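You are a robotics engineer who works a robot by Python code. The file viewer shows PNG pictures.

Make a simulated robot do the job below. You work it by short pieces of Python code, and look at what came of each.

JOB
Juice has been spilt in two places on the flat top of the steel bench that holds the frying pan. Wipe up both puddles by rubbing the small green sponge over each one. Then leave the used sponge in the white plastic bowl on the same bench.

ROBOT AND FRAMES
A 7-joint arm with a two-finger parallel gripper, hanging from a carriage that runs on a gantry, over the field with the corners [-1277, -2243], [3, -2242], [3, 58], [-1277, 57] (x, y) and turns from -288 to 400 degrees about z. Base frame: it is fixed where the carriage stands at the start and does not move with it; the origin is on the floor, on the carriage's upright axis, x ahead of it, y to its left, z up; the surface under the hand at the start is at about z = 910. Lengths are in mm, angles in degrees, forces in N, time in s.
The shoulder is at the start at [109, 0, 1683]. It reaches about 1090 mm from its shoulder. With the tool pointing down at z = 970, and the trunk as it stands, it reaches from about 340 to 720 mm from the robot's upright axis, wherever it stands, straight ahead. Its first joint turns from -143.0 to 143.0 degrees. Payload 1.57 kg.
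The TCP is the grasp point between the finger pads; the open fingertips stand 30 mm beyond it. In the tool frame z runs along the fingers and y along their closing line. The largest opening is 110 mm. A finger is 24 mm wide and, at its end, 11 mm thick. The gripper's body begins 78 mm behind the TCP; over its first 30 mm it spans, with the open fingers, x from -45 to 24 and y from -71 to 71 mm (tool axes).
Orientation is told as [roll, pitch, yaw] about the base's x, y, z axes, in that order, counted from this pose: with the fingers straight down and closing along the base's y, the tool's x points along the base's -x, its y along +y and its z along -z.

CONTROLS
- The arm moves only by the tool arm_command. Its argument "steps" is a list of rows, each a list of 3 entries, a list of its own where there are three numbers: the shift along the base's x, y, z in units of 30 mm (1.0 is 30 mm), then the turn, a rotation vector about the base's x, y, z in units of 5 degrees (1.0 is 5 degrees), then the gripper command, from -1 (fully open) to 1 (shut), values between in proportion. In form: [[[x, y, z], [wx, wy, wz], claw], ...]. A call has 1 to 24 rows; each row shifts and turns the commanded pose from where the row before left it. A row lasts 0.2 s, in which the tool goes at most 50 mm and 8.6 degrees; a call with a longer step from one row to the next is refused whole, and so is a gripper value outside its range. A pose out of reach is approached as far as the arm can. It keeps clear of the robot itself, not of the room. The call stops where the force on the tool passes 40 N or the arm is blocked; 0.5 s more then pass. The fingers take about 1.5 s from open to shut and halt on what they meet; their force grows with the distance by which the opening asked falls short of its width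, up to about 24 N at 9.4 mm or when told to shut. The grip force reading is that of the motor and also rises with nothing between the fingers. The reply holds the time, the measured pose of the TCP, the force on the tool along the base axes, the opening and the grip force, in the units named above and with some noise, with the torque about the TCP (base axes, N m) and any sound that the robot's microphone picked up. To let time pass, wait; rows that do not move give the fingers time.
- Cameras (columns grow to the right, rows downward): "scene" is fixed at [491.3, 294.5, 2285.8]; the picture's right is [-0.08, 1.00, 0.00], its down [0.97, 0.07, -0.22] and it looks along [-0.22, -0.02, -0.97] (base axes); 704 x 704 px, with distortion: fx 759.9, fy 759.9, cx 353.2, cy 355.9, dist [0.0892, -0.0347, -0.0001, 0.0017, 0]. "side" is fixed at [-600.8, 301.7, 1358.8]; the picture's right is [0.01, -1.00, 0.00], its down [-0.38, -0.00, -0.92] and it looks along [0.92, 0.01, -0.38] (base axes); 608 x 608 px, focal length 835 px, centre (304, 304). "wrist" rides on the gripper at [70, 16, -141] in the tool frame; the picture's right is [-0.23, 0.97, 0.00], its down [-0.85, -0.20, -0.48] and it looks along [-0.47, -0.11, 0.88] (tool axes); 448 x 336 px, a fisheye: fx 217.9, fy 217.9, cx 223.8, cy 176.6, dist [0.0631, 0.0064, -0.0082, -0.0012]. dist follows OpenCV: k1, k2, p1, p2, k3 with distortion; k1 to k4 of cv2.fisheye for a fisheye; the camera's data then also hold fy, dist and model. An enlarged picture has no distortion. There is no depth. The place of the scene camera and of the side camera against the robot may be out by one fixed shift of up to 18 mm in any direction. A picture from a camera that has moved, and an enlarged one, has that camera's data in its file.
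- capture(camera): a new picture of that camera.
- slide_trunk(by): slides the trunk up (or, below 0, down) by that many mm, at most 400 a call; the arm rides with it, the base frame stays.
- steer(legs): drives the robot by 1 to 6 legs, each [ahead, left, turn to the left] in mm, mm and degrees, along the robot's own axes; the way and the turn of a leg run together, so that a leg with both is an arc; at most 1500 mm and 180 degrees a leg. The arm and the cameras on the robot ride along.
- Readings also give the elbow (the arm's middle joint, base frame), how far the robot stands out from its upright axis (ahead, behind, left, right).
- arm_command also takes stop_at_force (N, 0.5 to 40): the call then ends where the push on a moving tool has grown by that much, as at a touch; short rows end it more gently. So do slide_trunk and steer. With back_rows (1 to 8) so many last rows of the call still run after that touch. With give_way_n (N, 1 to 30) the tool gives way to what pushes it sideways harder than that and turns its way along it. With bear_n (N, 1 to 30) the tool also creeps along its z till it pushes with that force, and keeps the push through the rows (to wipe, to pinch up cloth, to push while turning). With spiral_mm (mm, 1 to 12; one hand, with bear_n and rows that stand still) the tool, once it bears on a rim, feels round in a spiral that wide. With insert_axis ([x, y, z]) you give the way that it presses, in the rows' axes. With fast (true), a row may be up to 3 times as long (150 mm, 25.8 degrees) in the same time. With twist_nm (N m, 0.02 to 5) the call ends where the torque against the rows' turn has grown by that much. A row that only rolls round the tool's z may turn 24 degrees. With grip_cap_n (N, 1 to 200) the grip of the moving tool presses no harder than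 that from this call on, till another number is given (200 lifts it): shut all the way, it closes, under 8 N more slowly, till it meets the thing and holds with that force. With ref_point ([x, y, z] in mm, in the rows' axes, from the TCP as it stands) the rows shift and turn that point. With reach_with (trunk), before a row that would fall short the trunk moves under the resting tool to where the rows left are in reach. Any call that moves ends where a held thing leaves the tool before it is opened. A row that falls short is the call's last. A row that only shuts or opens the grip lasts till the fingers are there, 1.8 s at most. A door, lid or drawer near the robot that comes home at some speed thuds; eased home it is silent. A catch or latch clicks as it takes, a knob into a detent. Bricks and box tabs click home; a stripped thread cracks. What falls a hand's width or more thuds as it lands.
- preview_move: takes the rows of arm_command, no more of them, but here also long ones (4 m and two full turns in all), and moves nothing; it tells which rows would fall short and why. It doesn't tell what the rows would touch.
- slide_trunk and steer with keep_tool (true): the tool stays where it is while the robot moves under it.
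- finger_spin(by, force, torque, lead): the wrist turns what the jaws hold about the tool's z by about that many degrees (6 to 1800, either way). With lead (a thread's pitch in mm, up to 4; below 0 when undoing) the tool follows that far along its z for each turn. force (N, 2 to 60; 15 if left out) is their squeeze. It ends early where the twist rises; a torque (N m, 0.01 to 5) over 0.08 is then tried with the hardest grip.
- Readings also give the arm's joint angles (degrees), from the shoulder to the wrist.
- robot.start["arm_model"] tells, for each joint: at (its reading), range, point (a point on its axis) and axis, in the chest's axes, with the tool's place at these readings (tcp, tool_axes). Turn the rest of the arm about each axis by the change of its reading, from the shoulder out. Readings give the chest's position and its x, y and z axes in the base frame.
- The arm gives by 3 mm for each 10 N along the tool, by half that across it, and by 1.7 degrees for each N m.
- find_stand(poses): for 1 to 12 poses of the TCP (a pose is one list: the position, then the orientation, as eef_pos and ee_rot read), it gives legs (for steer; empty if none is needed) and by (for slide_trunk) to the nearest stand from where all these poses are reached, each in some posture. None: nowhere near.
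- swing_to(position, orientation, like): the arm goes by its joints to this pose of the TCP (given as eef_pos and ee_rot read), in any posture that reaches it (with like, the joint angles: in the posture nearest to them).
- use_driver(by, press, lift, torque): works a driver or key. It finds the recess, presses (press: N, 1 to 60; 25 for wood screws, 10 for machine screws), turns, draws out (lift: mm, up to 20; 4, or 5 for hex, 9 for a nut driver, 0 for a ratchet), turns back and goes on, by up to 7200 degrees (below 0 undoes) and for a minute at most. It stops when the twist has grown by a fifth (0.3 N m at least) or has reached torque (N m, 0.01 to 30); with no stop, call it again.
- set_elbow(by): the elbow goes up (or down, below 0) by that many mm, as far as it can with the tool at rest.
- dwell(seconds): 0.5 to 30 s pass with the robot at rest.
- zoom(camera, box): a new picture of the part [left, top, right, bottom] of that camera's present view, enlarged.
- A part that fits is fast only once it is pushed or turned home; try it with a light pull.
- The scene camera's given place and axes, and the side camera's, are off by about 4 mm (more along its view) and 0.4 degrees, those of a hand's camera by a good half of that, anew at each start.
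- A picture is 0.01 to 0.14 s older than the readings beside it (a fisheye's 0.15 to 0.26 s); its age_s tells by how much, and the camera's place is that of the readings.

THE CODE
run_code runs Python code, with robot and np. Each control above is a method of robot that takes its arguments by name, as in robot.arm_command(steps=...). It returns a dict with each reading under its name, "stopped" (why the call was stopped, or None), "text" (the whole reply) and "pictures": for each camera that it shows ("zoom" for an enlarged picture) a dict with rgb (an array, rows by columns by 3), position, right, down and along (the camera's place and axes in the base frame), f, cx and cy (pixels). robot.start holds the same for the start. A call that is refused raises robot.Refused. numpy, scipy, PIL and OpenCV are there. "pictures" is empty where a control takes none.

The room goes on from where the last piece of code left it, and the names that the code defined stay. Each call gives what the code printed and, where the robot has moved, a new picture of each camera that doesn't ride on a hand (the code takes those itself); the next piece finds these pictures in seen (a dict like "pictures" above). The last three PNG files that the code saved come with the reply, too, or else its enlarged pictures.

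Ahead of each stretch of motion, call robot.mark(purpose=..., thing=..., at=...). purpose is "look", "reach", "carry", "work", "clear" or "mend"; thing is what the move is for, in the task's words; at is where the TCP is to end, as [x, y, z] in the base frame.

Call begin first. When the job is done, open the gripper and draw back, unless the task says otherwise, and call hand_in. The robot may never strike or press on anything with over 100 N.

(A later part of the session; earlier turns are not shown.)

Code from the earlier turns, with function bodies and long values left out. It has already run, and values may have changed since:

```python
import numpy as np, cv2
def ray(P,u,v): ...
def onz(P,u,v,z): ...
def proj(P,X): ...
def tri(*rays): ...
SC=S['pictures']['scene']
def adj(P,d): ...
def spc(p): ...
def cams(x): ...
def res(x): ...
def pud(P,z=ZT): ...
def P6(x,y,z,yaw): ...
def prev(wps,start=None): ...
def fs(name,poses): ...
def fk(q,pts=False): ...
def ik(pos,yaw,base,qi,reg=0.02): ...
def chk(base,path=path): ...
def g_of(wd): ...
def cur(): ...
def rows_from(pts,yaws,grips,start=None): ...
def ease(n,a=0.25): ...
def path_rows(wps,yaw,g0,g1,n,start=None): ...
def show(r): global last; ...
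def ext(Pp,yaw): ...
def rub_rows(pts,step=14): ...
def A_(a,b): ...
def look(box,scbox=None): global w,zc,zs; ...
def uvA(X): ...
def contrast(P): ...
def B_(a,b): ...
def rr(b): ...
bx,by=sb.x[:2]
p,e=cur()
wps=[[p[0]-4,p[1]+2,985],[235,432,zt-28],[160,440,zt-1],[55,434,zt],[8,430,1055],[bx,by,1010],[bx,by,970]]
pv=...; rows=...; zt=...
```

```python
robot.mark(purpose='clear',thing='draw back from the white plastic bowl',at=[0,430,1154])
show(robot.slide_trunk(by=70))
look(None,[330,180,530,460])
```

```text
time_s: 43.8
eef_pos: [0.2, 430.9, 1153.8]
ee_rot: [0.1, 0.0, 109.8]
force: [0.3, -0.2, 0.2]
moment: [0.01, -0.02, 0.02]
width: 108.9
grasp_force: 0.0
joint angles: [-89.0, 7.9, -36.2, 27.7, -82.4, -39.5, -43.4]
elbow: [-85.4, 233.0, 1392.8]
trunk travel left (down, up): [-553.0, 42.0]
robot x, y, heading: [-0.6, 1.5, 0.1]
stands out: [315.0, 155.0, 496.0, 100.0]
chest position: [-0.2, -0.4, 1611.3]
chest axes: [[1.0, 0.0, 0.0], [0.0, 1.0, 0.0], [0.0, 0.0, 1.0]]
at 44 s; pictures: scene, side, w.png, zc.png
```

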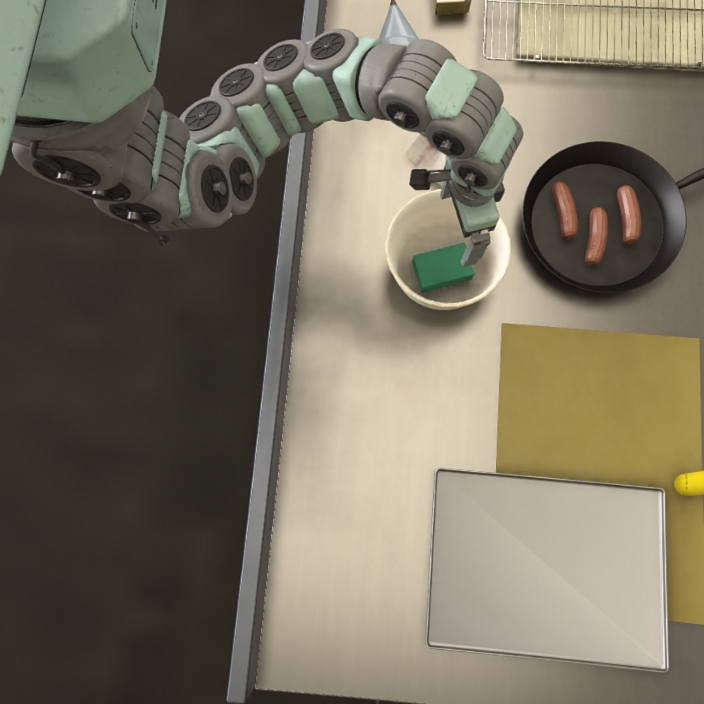

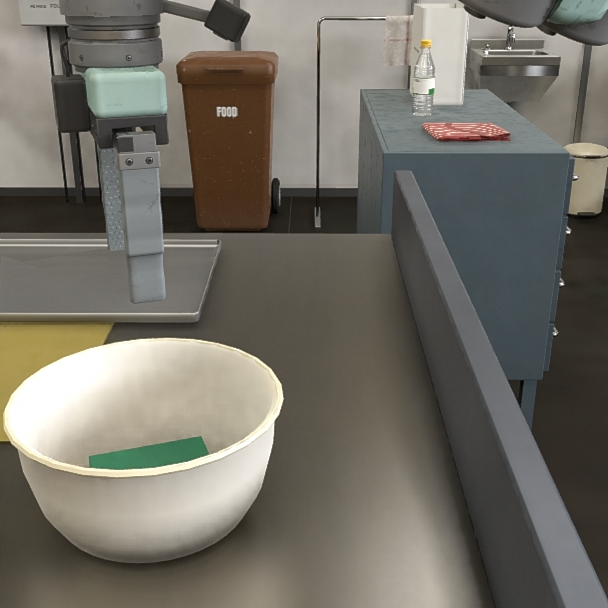

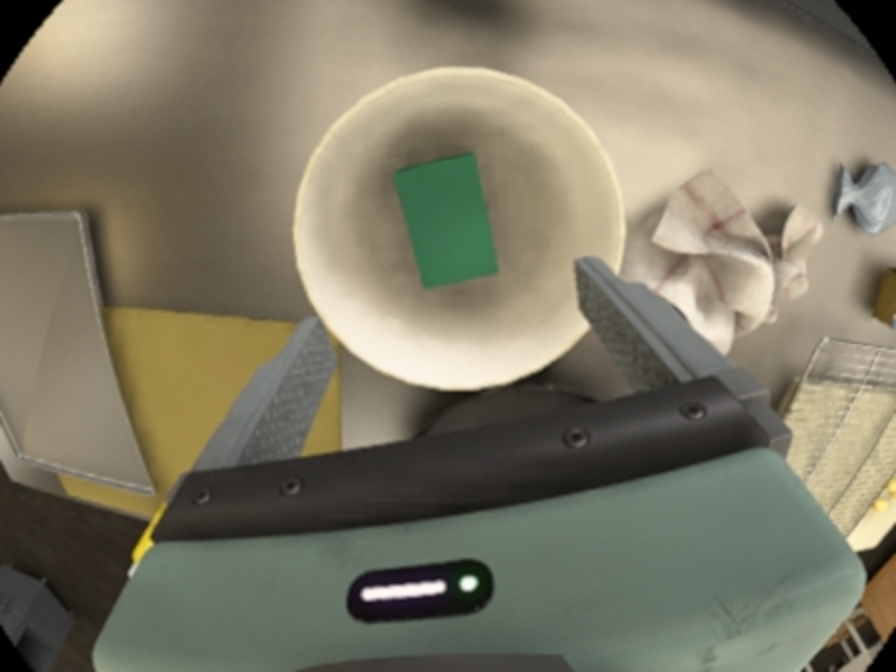

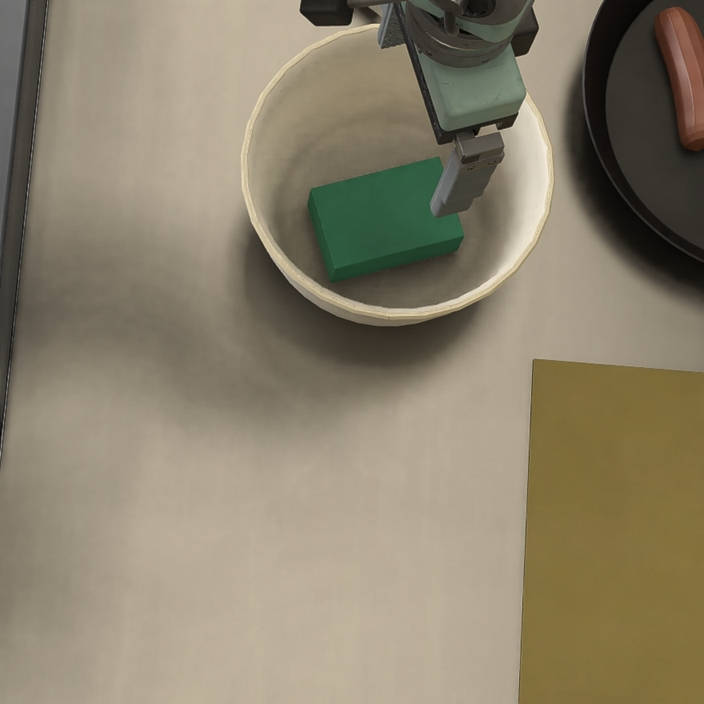

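Request:
hand_in()

```text
Handed in.
```

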